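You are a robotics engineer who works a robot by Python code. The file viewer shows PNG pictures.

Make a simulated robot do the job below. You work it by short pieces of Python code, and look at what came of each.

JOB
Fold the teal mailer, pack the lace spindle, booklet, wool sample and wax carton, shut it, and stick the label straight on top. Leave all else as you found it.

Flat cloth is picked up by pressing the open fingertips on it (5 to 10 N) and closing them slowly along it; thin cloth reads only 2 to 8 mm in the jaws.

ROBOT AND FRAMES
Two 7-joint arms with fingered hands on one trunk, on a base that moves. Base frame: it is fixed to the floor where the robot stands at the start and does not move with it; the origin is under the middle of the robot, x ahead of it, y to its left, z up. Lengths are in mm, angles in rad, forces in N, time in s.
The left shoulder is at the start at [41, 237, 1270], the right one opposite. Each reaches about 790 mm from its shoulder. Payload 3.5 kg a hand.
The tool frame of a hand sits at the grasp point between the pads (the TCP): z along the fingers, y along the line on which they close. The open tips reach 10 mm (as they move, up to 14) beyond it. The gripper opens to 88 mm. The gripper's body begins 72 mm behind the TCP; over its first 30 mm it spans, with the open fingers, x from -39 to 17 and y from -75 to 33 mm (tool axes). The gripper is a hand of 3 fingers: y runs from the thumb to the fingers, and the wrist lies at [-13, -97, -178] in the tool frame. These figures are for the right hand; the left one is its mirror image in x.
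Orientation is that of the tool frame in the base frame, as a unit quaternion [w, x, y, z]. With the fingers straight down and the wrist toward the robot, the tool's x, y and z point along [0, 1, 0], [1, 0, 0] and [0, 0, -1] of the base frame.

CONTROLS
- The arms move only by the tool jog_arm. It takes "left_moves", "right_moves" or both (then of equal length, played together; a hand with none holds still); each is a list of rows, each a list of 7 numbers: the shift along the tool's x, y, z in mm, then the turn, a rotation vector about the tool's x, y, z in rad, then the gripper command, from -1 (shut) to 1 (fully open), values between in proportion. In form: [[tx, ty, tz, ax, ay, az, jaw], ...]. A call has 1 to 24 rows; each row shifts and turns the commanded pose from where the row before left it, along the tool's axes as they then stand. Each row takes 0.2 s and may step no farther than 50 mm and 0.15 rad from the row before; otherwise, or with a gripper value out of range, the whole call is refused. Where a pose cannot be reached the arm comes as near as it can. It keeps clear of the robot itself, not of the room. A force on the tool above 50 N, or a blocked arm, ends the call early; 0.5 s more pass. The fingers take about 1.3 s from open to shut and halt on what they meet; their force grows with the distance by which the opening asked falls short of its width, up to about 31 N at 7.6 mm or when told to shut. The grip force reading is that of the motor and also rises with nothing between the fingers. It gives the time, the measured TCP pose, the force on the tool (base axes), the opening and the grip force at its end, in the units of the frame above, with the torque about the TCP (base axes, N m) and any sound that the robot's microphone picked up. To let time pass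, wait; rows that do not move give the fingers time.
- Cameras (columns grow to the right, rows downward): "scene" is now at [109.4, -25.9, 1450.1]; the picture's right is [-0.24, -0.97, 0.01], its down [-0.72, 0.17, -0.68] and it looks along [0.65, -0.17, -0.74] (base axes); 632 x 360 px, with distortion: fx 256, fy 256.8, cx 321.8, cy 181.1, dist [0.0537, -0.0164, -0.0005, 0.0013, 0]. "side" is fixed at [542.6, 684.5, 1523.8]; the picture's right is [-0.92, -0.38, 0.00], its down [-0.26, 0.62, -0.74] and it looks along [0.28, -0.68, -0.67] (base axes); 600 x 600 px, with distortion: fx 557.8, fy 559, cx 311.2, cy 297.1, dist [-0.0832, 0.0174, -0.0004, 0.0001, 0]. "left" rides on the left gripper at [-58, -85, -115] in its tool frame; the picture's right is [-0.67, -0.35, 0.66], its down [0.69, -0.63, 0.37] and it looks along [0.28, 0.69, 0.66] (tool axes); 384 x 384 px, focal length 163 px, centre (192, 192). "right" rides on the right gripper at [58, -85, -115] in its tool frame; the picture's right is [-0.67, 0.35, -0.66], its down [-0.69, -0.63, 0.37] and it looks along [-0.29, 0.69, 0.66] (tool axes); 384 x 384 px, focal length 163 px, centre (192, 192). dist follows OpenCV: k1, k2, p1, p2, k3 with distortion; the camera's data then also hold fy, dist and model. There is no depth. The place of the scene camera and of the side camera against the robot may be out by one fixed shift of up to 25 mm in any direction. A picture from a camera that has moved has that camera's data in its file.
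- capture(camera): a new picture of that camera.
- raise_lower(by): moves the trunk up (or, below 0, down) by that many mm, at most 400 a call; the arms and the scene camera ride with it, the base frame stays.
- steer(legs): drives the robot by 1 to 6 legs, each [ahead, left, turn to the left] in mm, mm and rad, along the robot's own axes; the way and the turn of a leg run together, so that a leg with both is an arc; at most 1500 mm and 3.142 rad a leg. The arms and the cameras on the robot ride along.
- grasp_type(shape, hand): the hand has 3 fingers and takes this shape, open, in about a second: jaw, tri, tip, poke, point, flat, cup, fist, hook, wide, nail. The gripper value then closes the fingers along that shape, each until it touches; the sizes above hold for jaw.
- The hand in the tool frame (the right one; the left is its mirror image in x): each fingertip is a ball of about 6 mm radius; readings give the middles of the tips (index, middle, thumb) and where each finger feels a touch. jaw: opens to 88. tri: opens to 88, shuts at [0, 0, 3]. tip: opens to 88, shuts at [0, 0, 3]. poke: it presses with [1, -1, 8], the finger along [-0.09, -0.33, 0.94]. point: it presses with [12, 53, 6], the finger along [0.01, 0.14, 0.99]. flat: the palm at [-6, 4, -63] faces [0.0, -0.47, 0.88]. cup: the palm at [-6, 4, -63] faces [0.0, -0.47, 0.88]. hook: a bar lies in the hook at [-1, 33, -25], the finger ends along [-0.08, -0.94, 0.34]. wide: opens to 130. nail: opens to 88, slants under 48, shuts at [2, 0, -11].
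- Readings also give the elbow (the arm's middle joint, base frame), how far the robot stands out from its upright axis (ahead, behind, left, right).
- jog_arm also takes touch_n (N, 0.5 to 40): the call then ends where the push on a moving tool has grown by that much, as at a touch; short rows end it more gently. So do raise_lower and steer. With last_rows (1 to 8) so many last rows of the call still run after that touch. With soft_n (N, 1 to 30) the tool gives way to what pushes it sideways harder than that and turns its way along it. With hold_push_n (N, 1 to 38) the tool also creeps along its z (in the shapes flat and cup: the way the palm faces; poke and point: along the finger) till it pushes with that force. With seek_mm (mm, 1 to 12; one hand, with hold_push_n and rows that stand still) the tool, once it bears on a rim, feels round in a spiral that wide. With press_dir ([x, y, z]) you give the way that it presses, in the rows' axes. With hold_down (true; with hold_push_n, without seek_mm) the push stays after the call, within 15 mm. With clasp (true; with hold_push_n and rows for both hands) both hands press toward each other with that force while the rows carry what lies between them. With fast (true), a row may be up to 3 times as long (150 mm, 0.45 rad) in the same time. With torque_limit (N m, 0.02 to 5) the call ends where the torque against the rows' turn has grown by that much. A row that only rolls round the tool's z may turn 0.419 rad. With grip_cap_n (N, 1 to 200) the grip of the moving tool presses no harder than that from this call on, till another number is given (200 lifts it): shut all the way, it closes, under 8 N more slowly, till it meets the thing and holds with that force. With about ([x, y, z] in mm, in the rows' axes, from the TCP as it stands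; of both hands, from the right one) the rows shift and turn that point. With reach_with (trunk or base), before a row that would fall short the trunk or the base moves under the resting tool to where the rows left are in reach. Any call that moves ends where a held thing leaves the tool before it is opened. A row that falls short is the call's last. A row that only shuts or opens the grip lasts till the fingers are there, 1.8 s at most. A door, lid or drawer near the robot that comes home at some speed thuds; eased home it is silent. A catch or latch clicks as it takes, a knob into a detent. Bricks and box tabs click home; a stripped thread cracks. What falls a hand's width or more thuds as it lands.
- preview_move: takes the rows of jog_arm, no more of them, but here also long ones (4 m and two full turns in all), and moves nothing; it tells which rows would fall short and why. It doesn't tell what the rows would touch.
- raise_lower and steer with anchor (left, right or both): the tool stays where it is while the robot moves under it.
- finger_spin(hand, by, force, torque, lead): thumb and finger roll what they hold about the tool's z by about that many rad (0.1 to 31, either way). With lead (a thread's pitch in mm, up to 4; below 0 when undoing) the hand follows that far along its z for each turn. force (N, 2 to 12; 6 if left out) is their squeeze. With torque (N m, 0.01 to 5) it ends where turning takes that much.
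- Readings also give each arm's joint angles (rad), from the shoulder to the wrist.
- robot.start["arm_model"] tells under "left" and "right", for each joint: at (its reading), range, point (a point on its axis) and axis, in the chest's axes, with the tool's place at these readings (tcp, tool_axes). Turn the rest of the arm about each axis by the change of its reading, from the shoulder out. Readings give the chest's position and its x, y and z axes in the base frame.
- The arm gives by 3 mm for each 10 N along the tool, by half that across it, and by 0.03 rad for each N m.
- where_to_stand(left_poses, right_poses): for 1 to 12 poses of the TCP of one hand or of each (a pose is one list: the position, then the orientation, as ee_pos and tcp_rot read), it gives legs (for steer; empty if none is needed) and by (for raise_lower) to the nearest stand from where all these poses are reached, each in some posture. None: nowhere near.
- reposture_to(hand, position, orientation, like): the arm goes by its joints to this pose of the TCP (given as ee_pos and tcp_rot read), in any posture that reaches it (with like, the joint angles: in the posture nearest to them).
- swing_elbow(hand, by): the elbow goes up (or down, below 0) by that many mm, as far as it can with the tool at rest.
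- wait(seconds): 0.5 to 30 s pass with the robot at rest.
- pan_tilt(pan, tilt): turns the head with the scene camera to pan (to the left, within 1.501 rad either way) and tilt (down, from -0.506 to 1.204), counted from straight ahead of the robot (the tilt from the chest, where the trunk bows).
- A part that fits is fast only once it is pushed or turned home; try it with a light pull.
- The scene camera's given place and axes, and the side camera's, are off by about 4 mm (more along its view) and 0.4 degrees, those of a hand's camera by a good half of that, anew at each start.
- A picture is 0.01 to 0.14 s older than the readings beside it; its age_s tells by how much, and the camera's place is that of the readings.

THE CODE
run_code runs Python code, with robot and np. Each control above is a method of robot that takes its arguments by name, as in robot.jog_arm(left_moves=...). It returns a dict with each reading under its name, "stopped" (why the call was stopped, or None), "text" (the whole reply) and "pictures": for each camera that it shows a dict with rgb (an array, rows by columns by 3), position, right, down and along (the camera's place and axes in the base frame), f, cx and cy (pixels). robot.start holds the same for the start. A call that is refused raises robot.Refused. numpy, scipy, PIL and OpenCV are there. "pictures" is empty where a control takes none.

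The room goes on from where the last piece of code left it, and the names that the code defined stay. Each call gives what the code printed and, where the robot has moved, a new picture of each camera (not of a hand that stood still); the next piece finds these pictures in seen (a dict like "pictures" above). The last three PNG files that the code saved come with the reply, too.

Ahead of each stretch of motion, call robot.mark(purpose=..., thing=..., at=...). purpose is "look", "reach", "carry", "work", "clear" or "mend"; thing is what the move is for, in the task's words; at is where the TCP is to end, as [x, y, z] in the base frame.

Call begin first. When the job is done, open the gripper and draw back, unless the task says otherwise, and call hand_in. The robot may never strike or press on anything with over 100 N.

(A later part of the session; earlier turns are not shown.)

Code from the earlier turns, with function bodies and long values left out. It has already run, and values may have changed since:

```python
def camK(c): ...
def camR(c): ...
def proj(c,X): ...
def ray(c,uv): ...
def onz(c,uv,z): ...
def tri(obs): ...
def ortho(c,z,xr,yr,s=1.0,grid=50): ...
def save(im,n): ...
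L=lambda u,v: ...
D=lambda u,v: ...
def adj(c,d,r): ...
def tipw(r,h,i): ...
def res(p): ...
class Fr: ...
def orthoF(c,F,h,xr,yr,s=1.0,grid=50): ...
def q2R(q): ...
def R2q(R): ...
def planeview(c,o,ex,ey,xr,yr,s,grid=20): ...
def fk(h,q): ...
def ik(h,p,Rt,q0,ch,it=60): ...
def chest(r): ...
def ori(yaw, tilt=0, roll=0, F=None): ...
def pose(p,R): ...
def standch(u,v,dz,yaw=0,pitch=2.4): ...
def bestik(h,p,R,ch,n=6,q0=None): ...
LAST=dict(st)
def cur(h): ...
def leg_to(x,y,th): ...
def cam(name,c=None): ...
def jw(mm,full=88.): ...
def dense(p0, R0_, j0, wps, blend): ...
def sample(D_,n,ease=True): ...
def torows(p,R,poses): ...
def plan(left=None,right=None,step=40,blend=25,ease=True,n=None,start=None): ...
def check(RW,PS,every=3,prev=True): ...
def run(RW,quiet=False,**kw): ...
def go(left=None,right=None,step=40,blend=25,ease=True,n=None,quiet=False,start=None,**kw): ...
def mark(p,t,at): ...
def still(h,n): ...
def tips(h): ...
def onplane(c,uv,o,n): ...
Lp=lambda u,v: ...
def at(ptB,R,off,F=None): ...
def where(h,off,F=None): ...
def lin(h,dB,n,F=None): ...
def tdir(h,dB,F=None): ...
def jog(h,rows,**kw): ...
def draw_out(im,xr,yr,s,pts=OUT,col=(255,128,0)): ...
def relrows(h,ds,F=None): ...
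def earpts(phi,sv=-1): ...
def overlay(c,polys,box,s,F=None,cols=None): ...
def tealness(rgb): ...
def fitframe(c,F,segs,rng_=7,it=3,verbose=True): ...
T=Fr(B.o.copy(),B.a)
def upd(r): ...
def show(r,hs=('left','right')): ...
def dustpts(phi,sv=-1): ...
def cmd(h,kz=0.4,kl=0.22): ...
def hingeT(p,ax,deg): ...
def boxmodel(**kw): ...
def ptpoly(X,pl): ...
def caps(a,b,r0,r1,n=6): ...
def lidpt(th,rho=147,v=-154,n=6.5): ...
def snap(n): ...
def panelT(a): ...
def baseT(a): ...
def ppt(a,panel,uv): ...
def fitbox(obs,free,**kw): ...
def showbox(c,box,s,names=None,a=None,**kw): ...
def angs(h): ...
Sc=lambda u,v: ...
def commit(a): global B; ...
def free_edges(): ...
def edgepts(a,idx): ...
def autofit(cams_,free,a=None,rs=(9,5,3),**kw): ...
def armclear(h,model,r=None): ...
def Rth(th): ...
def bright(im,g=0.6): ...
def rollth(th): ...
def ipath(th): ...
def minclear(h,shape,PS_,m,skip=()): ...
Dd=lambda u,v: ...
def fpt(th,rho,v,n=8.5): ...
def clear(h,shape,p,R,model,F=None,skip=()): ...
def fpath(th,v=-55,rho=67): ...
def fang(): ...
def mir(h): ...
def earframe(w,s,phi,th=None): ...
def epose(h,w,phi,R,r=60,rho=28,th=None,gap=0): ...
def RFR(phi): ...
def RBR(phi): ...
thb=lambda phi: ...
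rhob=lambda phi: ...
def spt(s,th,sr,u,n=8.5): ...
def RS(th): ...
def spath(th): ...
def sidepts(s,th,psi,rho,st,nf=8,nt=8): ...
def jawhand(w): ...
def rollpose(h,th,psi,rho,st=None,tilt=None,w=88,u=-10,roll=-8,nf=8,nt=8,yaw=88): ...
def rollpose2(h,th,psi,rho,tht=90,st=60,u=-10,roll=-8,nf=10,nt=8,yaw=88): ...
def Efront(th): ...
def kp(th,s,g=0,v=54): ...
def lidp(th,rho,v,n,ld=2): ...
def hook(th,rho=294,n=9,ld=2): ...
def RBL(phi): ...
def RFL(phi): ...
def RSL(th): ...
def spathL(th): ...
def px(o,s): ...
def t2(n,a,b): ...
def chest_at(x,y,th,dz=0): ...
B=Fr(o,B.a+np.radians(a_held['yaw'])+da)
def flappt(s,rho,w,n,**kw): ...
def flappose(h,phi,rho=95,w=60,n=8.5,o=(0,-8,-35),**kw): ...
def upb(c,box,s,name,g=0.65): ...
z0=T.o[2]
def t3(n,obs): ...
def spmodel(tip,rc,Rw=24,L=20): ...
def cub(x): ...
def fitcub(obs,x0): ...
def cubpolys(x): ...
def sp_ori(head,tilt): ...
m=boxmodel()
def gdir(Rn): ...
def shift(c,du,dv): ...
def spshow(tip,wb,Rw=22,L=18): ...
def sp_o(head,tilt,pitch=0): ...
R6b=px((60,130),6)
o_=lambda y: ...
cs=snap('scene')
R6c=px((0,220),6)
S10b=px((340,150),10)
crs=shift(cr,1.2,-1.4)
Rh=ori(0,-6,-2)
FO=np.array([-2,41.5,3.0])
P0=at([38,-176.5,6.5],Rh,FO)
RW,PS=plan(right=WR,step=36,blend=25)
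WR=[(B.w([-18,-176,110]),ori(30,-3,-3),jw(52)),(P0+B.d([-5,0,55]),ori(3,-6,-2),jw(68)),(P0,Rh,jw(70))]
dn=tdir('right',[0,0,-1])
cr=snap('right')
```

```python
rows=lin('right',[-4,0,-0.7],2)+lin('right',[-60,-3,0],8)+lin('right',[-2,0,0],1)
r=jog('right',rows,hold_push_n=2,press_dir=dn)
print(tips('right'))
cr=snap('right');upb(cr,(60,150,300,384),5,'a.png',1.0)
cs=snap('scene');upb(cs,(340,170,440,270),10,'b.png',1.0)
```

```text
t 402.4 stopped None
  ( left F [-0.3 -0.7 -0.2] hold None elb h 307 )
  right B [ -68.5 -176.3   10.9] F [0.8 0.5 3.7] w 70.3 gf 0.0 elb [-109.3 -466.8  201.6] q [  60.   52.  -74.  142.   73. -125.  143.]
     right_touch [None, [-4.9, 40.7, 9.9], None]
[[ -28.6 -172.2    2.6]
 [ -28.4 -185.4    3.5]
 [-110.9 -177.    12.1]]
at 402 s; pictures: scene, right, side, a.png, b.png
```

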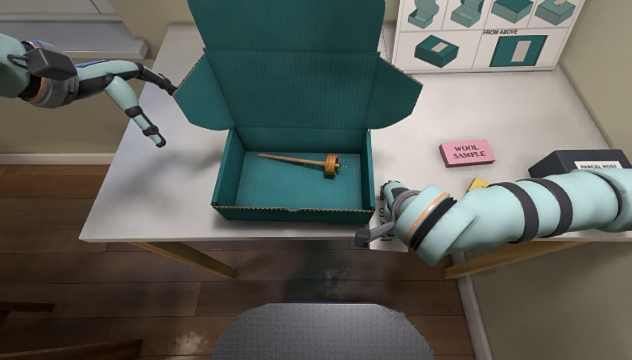

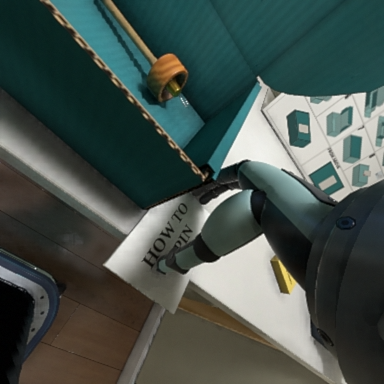

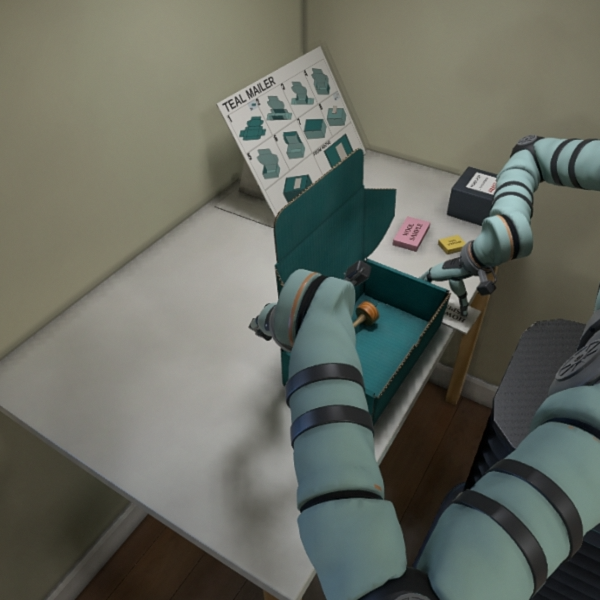

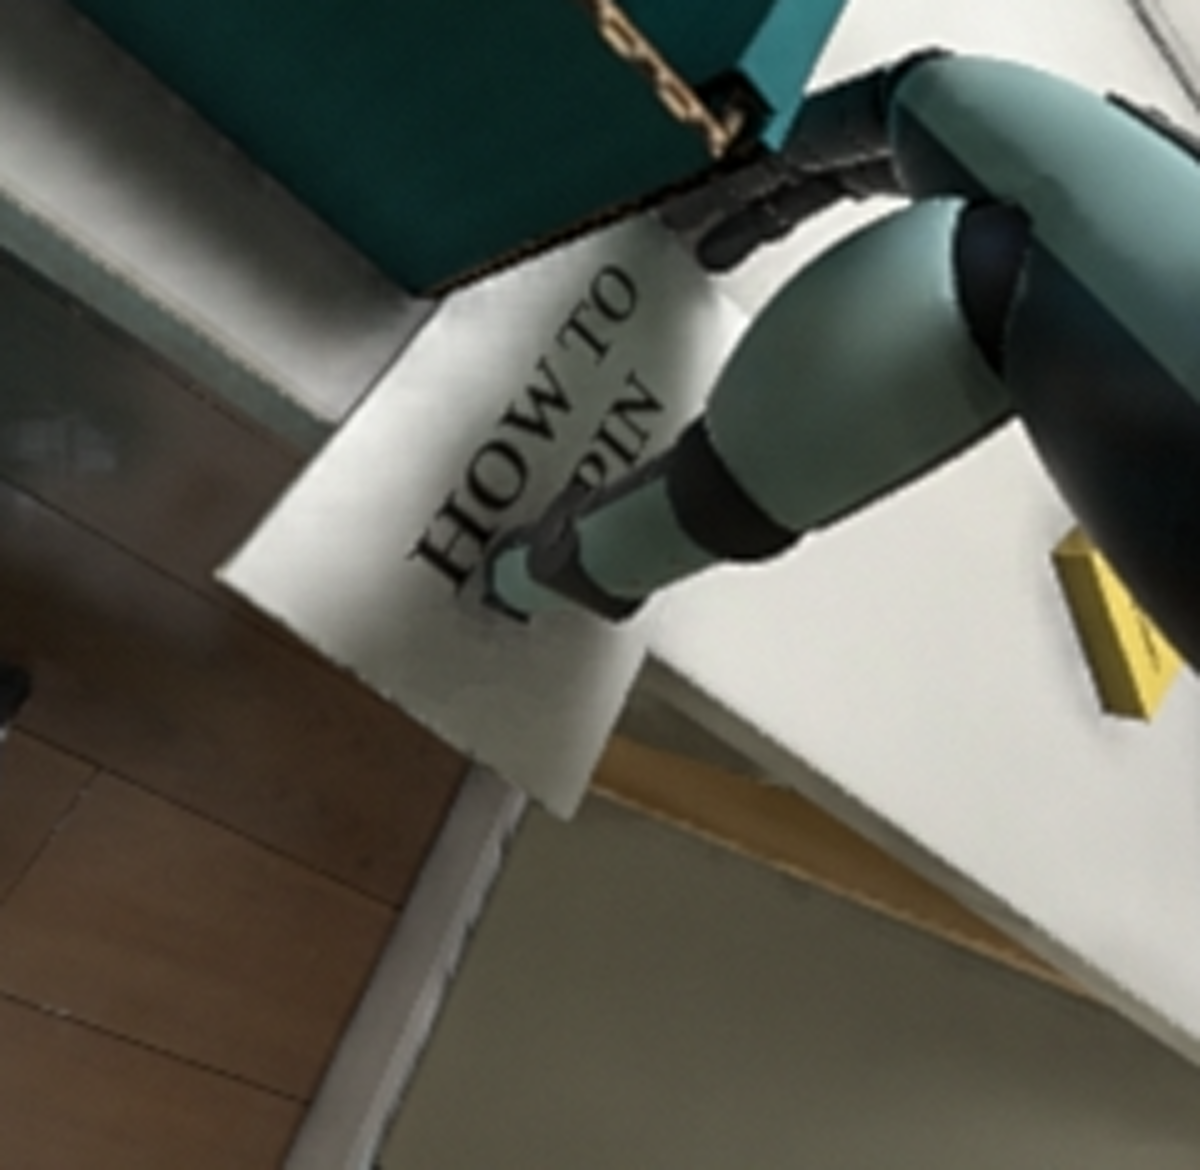

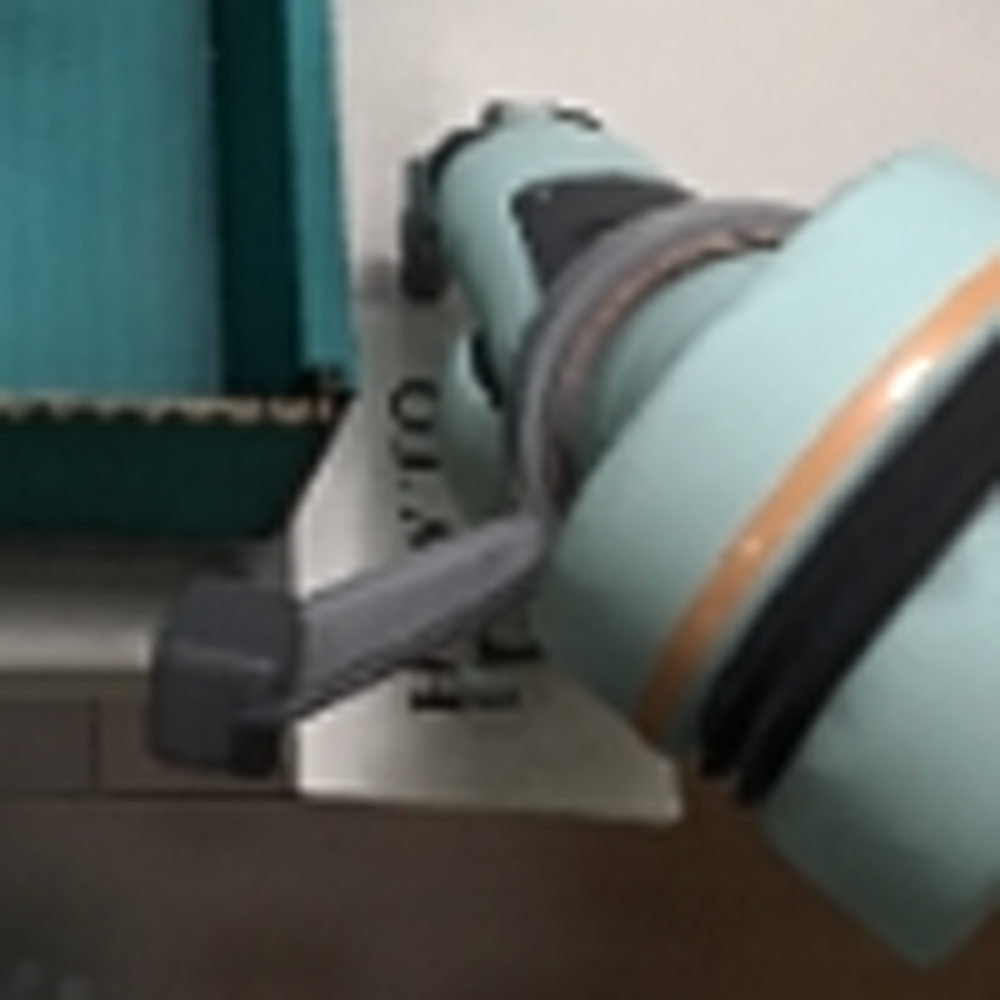

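```python
R5c=px((60,150),5);S10c=px((340,170),10);crs=shift(cr,1.4,-1.6)
for n,c,q,h in (('nl',crs,R5c(219,571),1.6),('nr',crs,R5c(574,818),1.6),('l',crs,R5c(443,303),1.6),('r',crs,R5c(648,650),1.6),('far',crs,R5c(738,308),1.6),('edge',crs,R5c(330,420),-1.8),('edge',crs,R5c(10,187),-1.8),('edge',crs,R5c(660,654),-1.8),('edge',crs,R5c(1100,975),-1.8),
  ('s nl',cs,S10c(299,793),1.6),('s nr',cs,S10c(681,820),1.6),('s edge',cs,S10c(100,662),-1.8)):
    X=onz(c,q,z0+h)[0];print(n,'T',T.l(X),'B',B.l(X))
```

```text
nl T [-202.6 -193.4    1.6] B [-130.  -143.1    1.6]
nr T [-206.9 -263.6    1.6] B [-131.1 -213.5    1.6]
l T [-152.8 -197.1    1.6] B [ -80.1 -144.6    1.6]
r T [-179.8 -265.4    1.6] B [-103.9 -214.1    1.6]
far T [-108.3 -254.3    1.6] B [ -33.1 -199.7    1.6]
edge T [-178.1 -194.1   -1.8] B [-105.5 -142.8   -1.8]
edge T [-177.4 -140.4   -1.8] B [-107.2  -89.1   -1.8]
edge T [-178.3 -271.    -1.8] B [-102.2 -219.6   -1.8]
edge T [-180.5 -441.6   -1.8] B [ -96.7 -390.1   -1.8]
s nl T [-202.3 -191.6    1.6] B [-129.7 -141.3    1.6]
s nr T [-207.2 -262.     1.6] B [-131.5 -211.9    1.6]
s edge T [-176.5 -156.1   -1.8] B [-105.6 -104.8   -1.8]
at 402 s; pictures: none, as the robot has not moved
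```

```python
r=jog('right',lin('right',[-6,0,0],2),hold_push_n=2,press_dir=dn)
t_=tips('right');print(t_)
r=jog('right',lin('right',[2,0,5],1)+lin('right',[0,-2,14],2))
mark('mend','booklet',B.w([-123,-178,20]))
r=upd(robot.steer(legs=[[-70,0,0]],anchor='left'));show(r)
print(LAST['robot x, y, heading'],T.l([*LAST['robot x, y, heading'][:2],802.5]),angs('right'))
```

```text
t 403.3 stopped None
  ( left F [-0.4  1.2  1.2] hold None elb h 307 )
  right B [ -73.6 -176.7   12.3] F [ 0.6 -0.2  1.4] w 71.9 gf 0.0 elb [-105.  -466.8  199.8] q [  60.   51.  -75.  143.   74. -127.  145.]
     right_touch [None, [-6.4, 42.9, 9.9], None]
[[ -33.7 -172.6    4. ]
 [ -31.8 -187.2    5.4]
 [-116.  -177.4   13.5]]
t 404.6 stopped None
  ( left F [-0.3  0.   0.1] hold None elb h 307 )
  right B [ -71.5 -178.9   29. ] F [-0.4 -0.1 -0.7] w 71.5 gf 0.1 elb [-154.1 -458.7  131. ] q [  43.   43.  -54.  144.   82. -147.  140.]
t 406.6 stopped None
  left B [ 15.  180.1 183.7] F [-1.  -0.5  0.1] w 87.9 gf 0.1 elb [-283.8  443.2  281.4] q [ 50.  75. -26. 115. 102. -80.  81.]
  right B [-140.9 -182.    29.2] F [-0.8 -0.1  0.1] w 71.5 gf 0.1 elb [-223.2 -460.8  127.8] q [  43.   43.  -54.  144.   82. -147.  140.]
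[215.7, 64.8, -0.158] [-560.9  -99.3   -0. ] [-0.2 -1.9 -6. ]
at 407 s; pictures: scene, right, side
```

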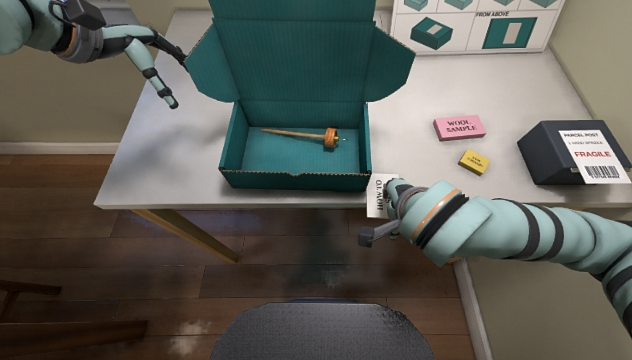

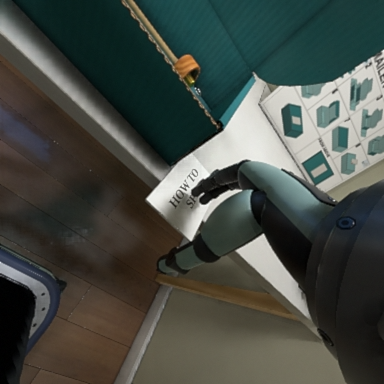

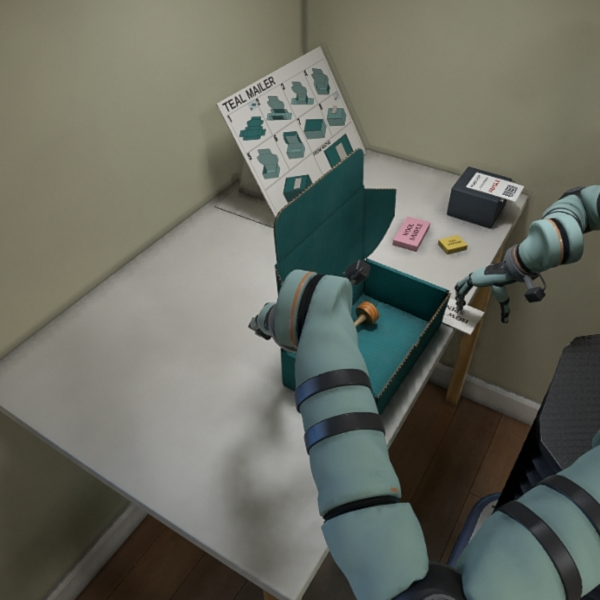

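```python
Rk=ori(88.3,0.5,-2)
WR=[(B.w([-133,-190,28]),ori(45,-5,-2),jw(74)),(B.w([-123,-178,20]),Rk,jw(85))]
RW,PS=plan(right=WR,step=30,blend=10)
print(len(RW['right']),minclear('right',jawhand(80),PS['right'],m));check(RW,PS,every=3)
```

```text
13 {'palm': '27 front', 'wrist': '75 sideR', 'cam': '129 front', 'index': '10 sideR', 'middle': '4 sideR', 'thumb': '25 table'}
right 2 tcp [-137.6 -185.4   28.7] err 1 q [   3.  -21.  -11.  142.   32. -134.   26.] elb [-428.3 -188.2   31.5] wr [-209.1 -217.   215. ]
right 5 tcp [-133.5 -189.5   28.1] err 0 q [   9.  -21.    0.  141.   60. -150.   17.] elb [-402.7 -190.9   30.3] wr [-189.4 -248.2  214.1]
right 8 tcp [-128.4 -184.5   24.3] err 0 q [  14.   -8.    3.  135.   96. -162.   25.] elb [-373.2 -253.9   15.5] wr [-159.2 -268.5  206.6]
right 11 tcp [-123.6 -178.7   20.5] err 0 q [  18.    2.    2.  128.  115. -162.   18.] elb [-345.1 -302.4   16.6] wr [-124.2 -276.4  198.4]
right 12 tcp [-123. -178.   20.] err 0 q [  19.    3.    1.  127.  118. -162.   17.] elb [-341.4 -307.3   17.5] wr [-119.5 -276.7  197.4]
every row is in reach
right fingertips at the last pose, as now bent (base frame): [[560.0, -75.0, 820.0], [574.0, -77.0, 820.0], [547.0, -156.0, 819.0]]
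at 407 s; pictures: scene, side
```

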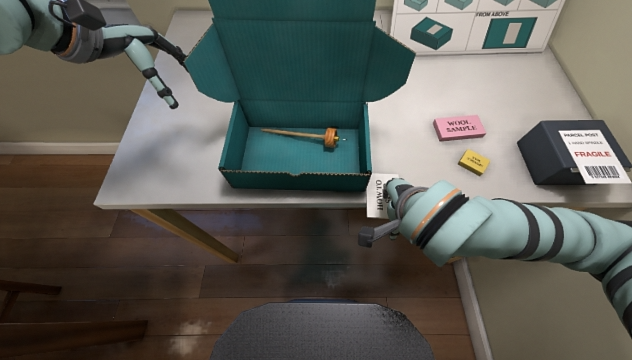

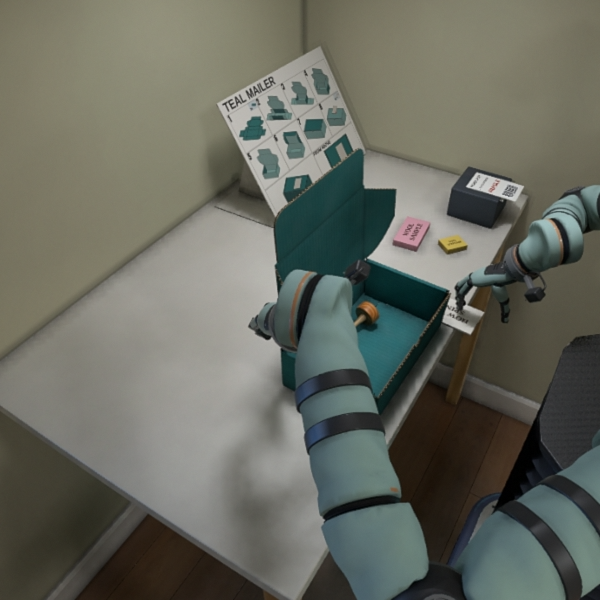

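```python
r=upd(robot.raise_lower(by=40,anchor='both'));show(r)
WR=[(B.w([-137,-192,28]),ori(45,-5,0),jw(72)),(B.w([-123,-178,20]),Rk,jw(85))]
RW,PS=plan(right=WR,step=30,blend=10)
print(len(RW['right']),minclear('right',jawhand(78),PS['right'],m));check(RW,PS,every=3)
```

```text
t 408.0 stopped None
  left B [ 15.3 179.8 183.4] F [ 0.4  0.9 -0.8] w 87.9 gf 0.0 elb [-297.8  433.3  293.3] q [ 45.  69. -29. 111.  95. -76.  77.]
  right B [-140.6 -181.4   28.6] F [0.2 0.9 0.6] w 71.5 gf 0.1 elb [-258.8 -467.8  160.4] q [  37.   43.  -58.  137.   64. -129.  125.]
13 {'palm': '27 front', 'wrist': '75 sideR', 'cam': '129 front', 'index': '14 sideR', 'middle': '7 sideR', 'thumb': '25 table'}
right 2 tcp [-139.1 -185.9   28.3] err 0 q [  38.   53.  -59.  138.   55. -102.   97.] elb [-259.8 -502.5  197.3] wr [-210.2 -220.   215.3]
right 5 tcp [-137.2 -191.3   28. ] err 0 q [ 40.  61. -59. 136.  57. -76.  64.] elb [-263.9 -530.9  235.4] wr [-189.  -254.3  213.9]
right 8 tcp [-130.6 -185.6   24.3] err 0 q [ 45.  65. -63. 130.  67. -56.  29.] elb [-255.2 -536.8  259.6] wr [-158.5 -271.6  206.1]
right 11 tcp [-123.9 -178.9   20.5] err 0 q [ 51.  65. -69. 122.  87. -47.  -9.] elb [-236.6 -529.5  275.4] wr [-124.  -276.7  198.3]
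right 12 tcp [-123. -178.   20.] err 0 q [ 52.  65. -69. 121.  90. -48. -13.] elb [-234.3 -527.9  275.8] wr [-119.4 -276.6  197.3]
every row is in reach
right fingertips at the last pose, as now bent (base frame): [[560.0, -76.0, 820.0], [574.0, -78.0, 821.0], [547.0, -157.0, 820.0]]
at 408 s; pictures: scene, side
```

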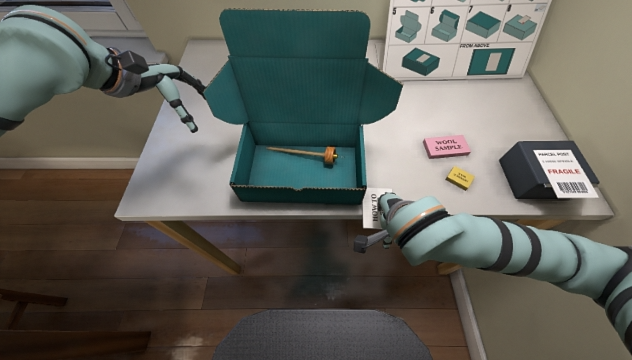

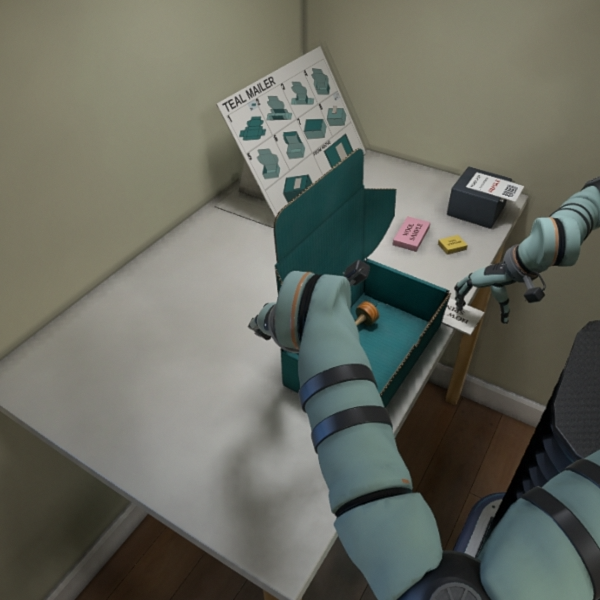

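```python
r=run(RW)
cr=snap('right');crs=shift(cr,1.4,-1.6);p,R=cur('right');print(tips('right'))
TP=p+np.array(LAST['right_fingertips'])@R.T
print(((proj(crs,TP)-[60,130]+.5)*6).round())
upb(cr,(60,130,260,330),6,'a.png',1.0)
cs=snap('scene');upb(cs,(340,160,440,260),10,'b.png',1.0)
```

```text
t 411.0 stopped None
  ( left F [ 0.4  0.1 -0.1] hold None elb h 293 )
  right B [-123.3 -178.5   21.8] F [-0.8 -0.5 -0.3] w 84.4 gf 0.0 elb [-242.8 -528.3  268.5] q [ 50.  65. -66. 122.  91. -50. -13.]
[[-127.2 -130.9   19.4]
 [-111.9 -130.6   20.1]
 [-124.9 -227.1   18.8]]
[[830. 349.]
 [884. 401.]
 [598. 864.]]
at 411 s; pictures: scene, right, side, a.png, b.png
```

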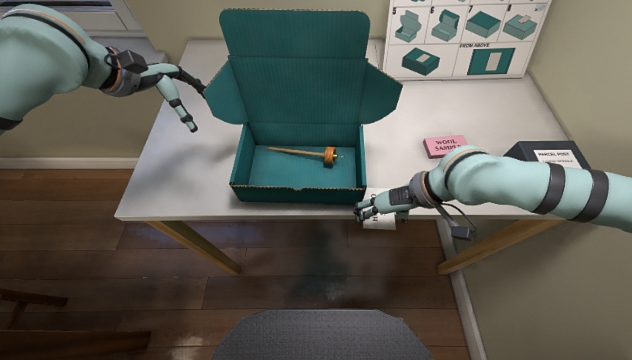

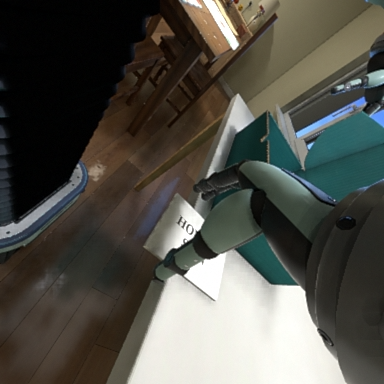

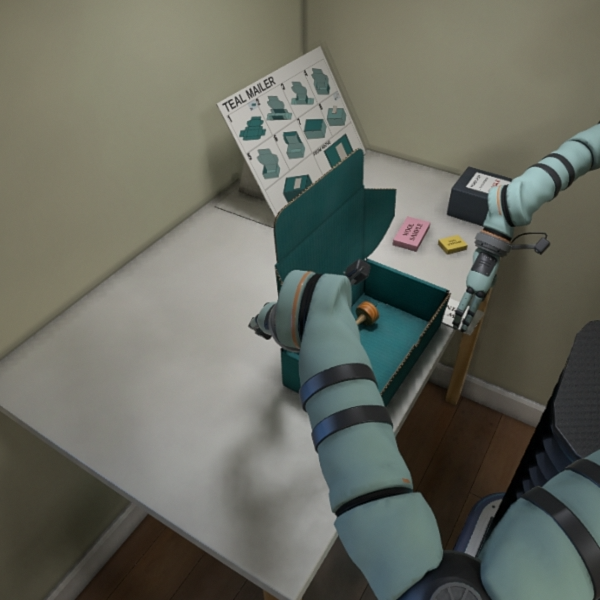

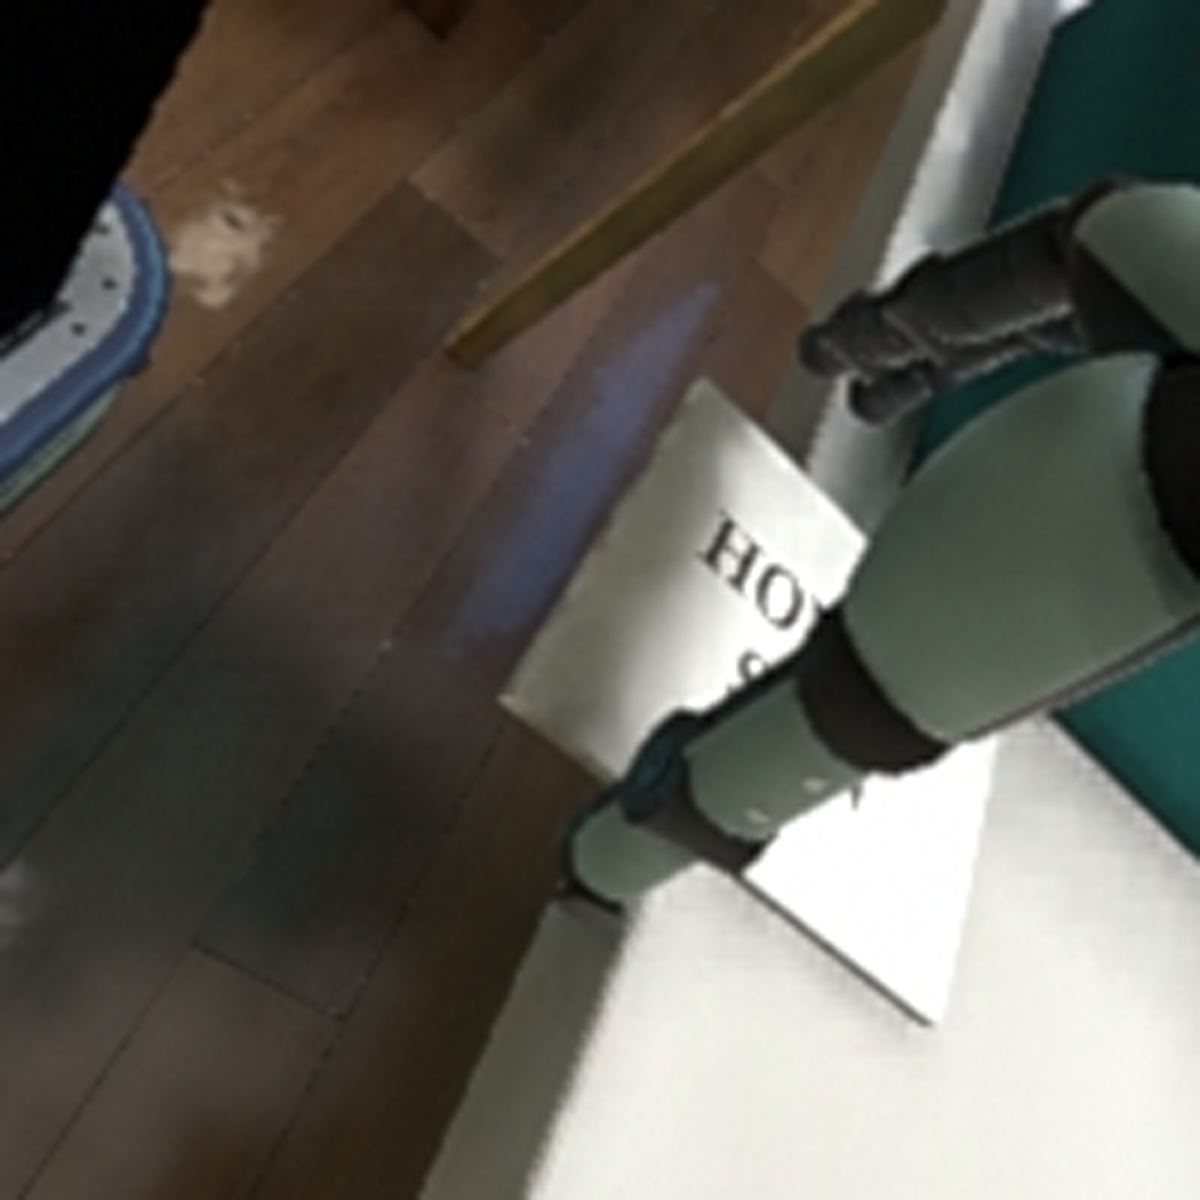

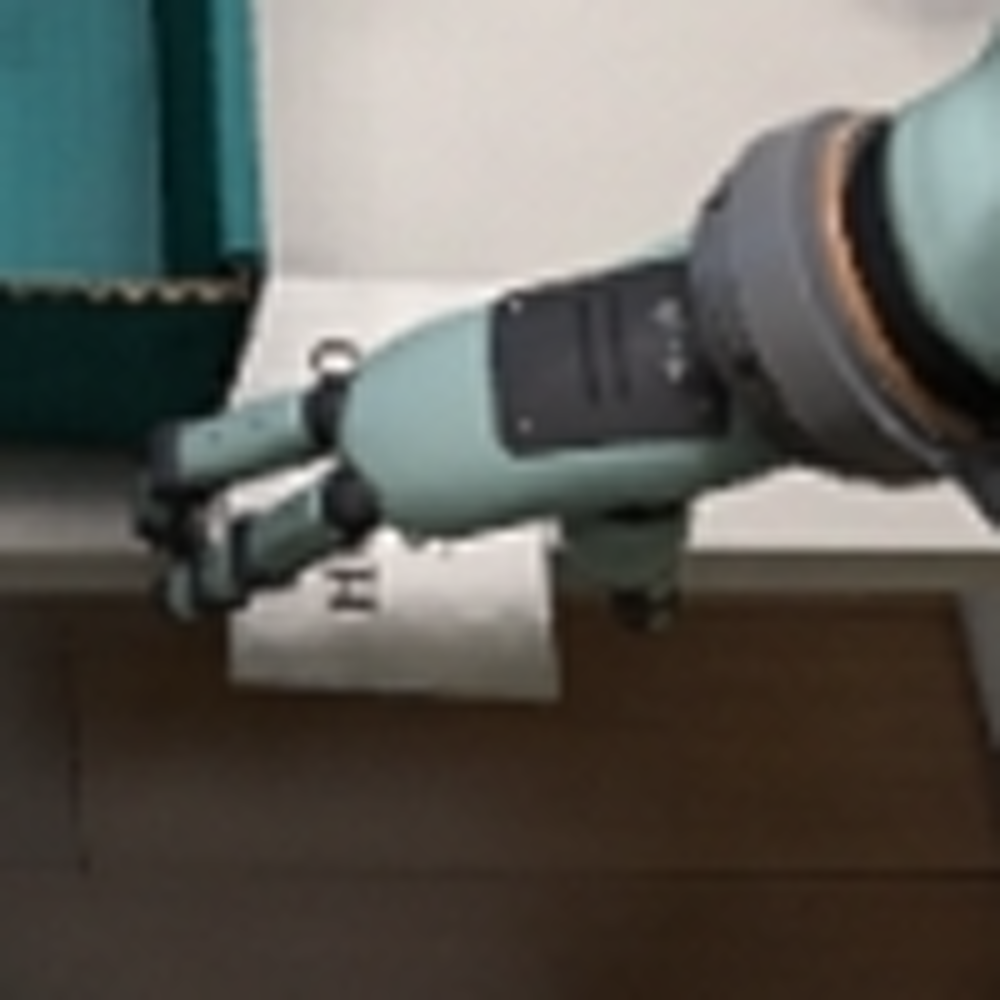

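```python
for n,c,q,h in (('nl',crs,R6b(702,378),1.6),('nr',crs,R6b(507,694),1.6),('l',crs,R6b(866,540),1.6),('fr',crs,R6b(938,1018),1.6),('edge',crs,R6b(807,462),-1.8),('edge',crs,R6b(975,20),-1.8),('edge',crs,R6b(622,950),-1.8),('edge',crs,R6b(530,1190),-1.8)):
    X=onz(c,q,z0+h)[0];print(n,'T',T.l(X),'B',B.l(X))
```

```text
nl T [-211.9 -192.5    1.6] B [-139.3 -142.7    1.6]
nr T [-215.6 -260.5    1.6] B [-139.9 -210.8    1.6]
l T [-163.2 -194.8    1.6] B [ -90.6 -142.8    1.6]
fr T [-117.2 -264.6    1.6] B [ -41.4 -210.5    1.6]
edge T [-181.2 -187.    -1.8] B [-108.9 -135.8   -1.8]
edge T [-182.6   19.8   -1.8] B [-119.7   70.7   -1.8]
edge T [-180.4 -279.4   -1.8] B [-104.  -228.1   -1.8]
edge T [-180.4 -306.6   -1.8] B [-102.6 -255.2   -1.8]
at 411 s; pictures: none, as the robot has not moved
```

```python
Rk=ori(89.5,0.3,-1)
RW,PS=plan(right=[(B.w([-126.8,-176.5,12]),Rk,jw(85)),(B.w([-126.8,-176.5,0.5]),Rk,jw(84))],step=7,blend=3)
r=run(RW,touch_n=3)
t_=tips('right');print(t_)
if not r['stopped'] and abs(t_[:,2].mean()+1.6)<2.2:
    r=jog('right',[[0,0,0,0,0,0,-1.0]]*3,grip_cap_n=8)
    print(tips('right'),LAST['right_fingertips'])
cr=snap('right');upb(cr,(60,130,260,330),6,'a.png',0.8)
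```

```text
t 412.2 stopped None
  ( left F [-0.5  0.4  0.1] hold None elb h 293 )
  right B [-126.1 -176.1    0.4] F [-0.5 -1.1 -0.1] w 84.3 gf 0.1 elb [-240.7 -525.2  255.7] q [ 49.  62. -67. 119.  90. -50. -15.]
[[-130.8 -128.5   -2.3]
 [-115.5 -128.    -1.9]
 [-127.  -224.8   -2.2]]
t 413.7 stopped None
  ( left F [ 0.5 -0.1 -0.3] hold None elb h 293 )
  right B [-126.1 -175.9   -0. ] F [ 0.5  0.9 -0.1] w 75.6 gf 8.4 elb [-240.7 -525.2  255.7] q [ 49.  62. -67. 119.  90. -50. -15.]
     right_mean force [0.22, -0.04, 0.1]
     right_touch [None, [-9.2, 32.2, 2.7], [-0.1, -38.2, -2.5]]
[[-130.5 -131.5   -4. ]
 [-116.7 -140.    -4.2]
 [-126.4 -220.2   -3.1]] [[4.9, 44.3, 4.1], [-9.0, 36.0, 4.5], [-0.1, -44.3, 2.8]]
at 414 s; pictures: scene, right, side, a.png
```

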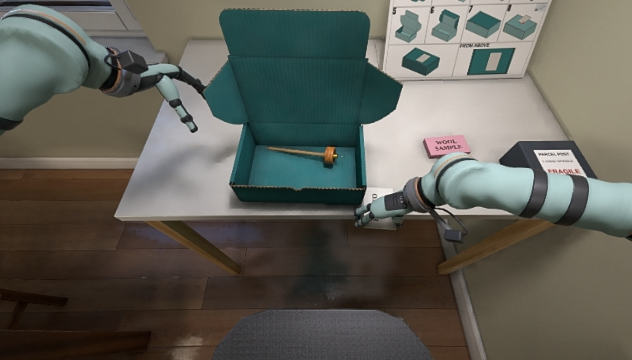

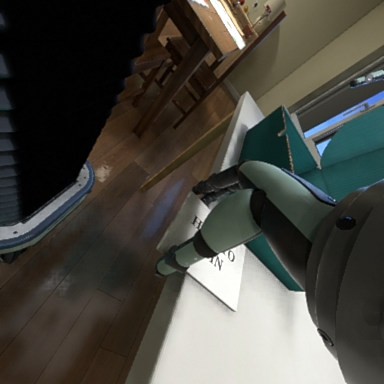

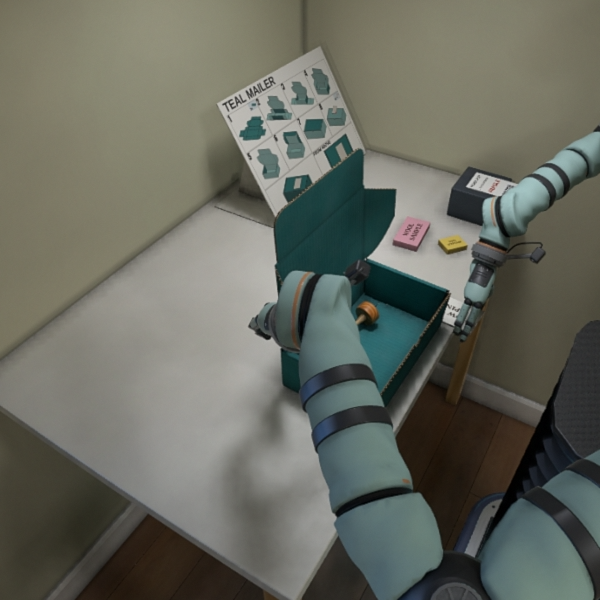

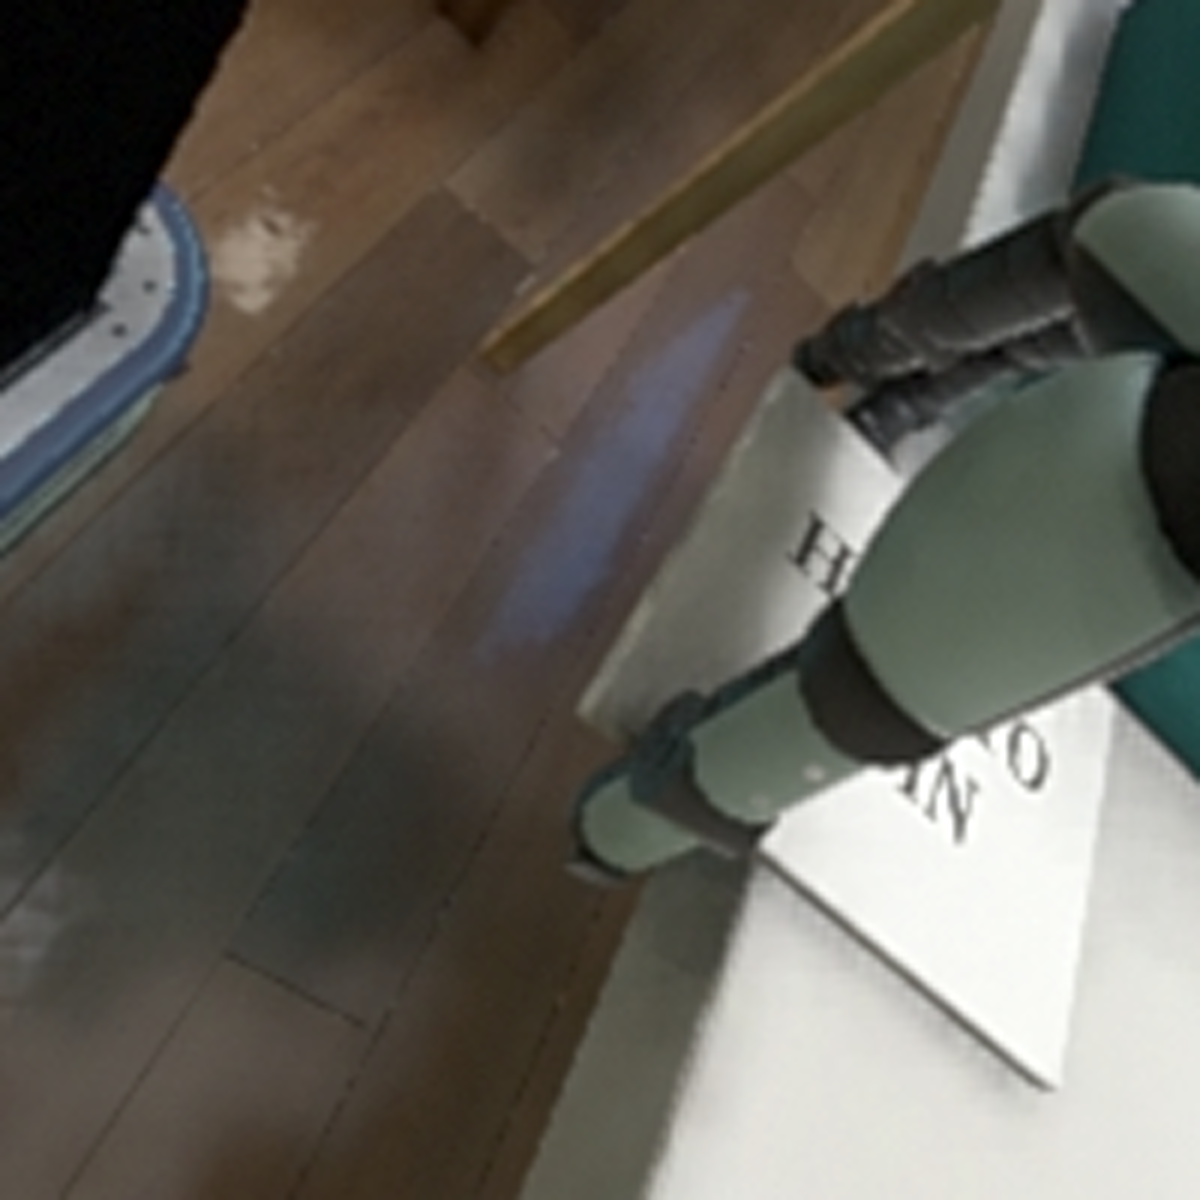

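```python
r=jog('right',[[0,0,0,0,0,0,-1.0]]*5,grip_cap_n=12)
print(tips('right'),LAST['right_fingertips'])
cr=snap('right');upb(cr,(140,150,260,310),8,'a.png',0.7)
```

```text
t 414.8 stopped None
  ( left F [-0.2  0.1 -0.4] hold None elb h 293 )
  right B [-126.1 -175.9   -0. ] F [-0.2 -0.4  0.4] w 74.5 gf 12.1 elb [-240.7 -525.2  255.7] q [ 49.  62. -67. 119.  90. -50. -15.]
     right_mean force [-0.03, -0.13, 0.04]
     right_touch [[4.9, 33.2, -2.1], [-8.8, 33.0, 3.5], [-0.3, -36.9, -2.1]]
[[-131.1 -136.1   -4.6]
 [-117.4 -140.2   -2.6]
 [-126.7 -218.1   -3.3]] [[5.5, 39.7, 4.7], [-8.3, 35.8, 2.9], [0.2, -42.2, 3.0]]
at 415 s; pictures: scene, side, a.png
```

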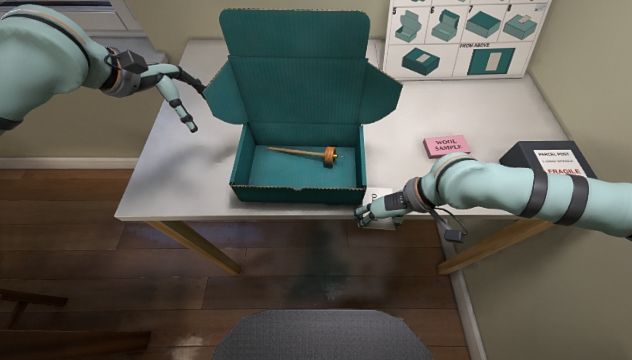

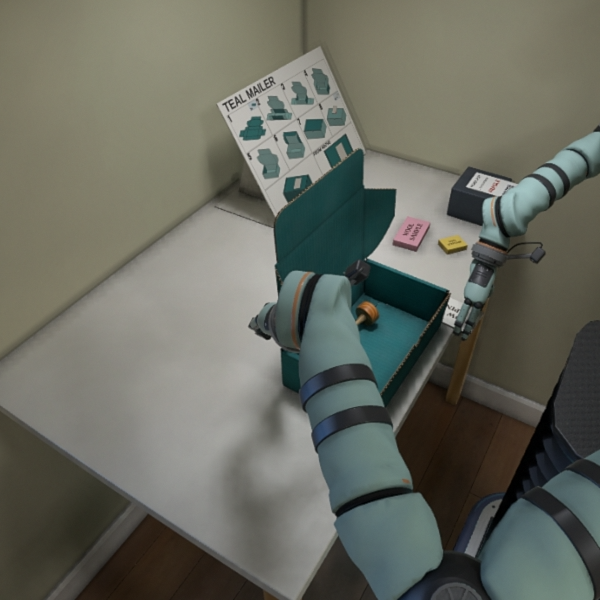

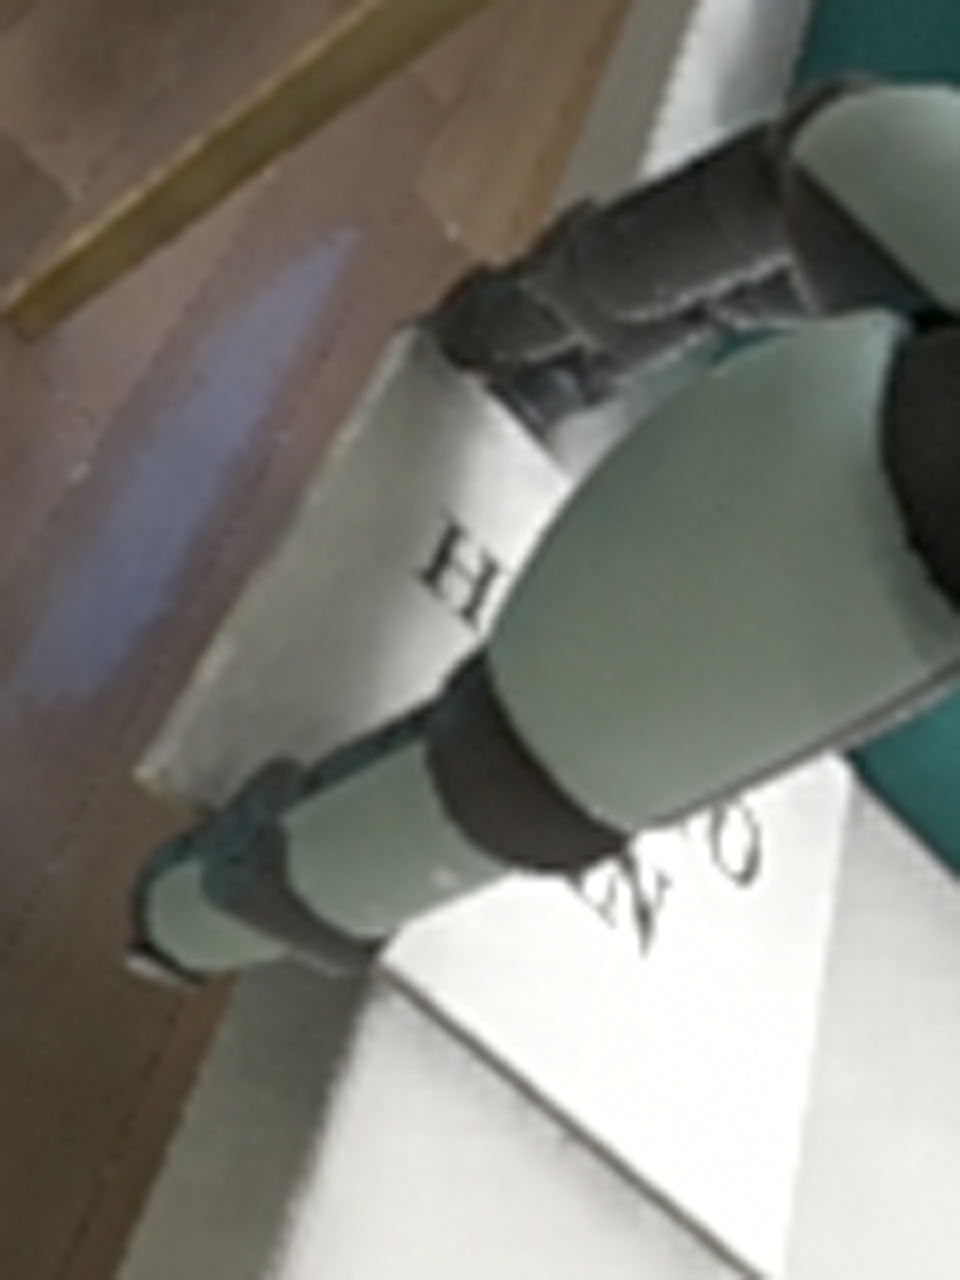

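```python
mark('carry','booklet',B.w([-42,53,12]))
r=go(right=[(B.w([-126,-178,17]),Rk,-1),(B.w([-122,-203,26]),Rk,-1),(B.w([-92,-212,40]),Rk,-1)],step=14,blend=10)
print(LAST['right_fingertips'])
cr=snap('right');upb(cr,(140,150,260,330),7,'a.png',0.7)
cs=snap('scene');upb(cs,(350,150,450,250),10,'b.png',1.0)
```

```text
t 417.1 stopped None
  ( left F [-0.8  0.9 -0.2] hold None elb h 293 )
  right B [ -92.  -211.6   39.6] F [-0.2  0.5 -0.5] w 73.9 gf 12.5 elb [-244.4 -539.8  289.9] q [ 52.  69. -64. 116. 107. -53. -26.]
     right_touch [[5.2, 33.5, -1.8], [-9.6, 33.2, 2.1], [-2.0, -36.7, -1.0]]
[[5.5, 39.7, 4.7], [-8.3, 35.8, 2.9], [-0.6, -42.2, 2.7]]
at 417 s; pictures: scene, right, side, a.png, b.png
```

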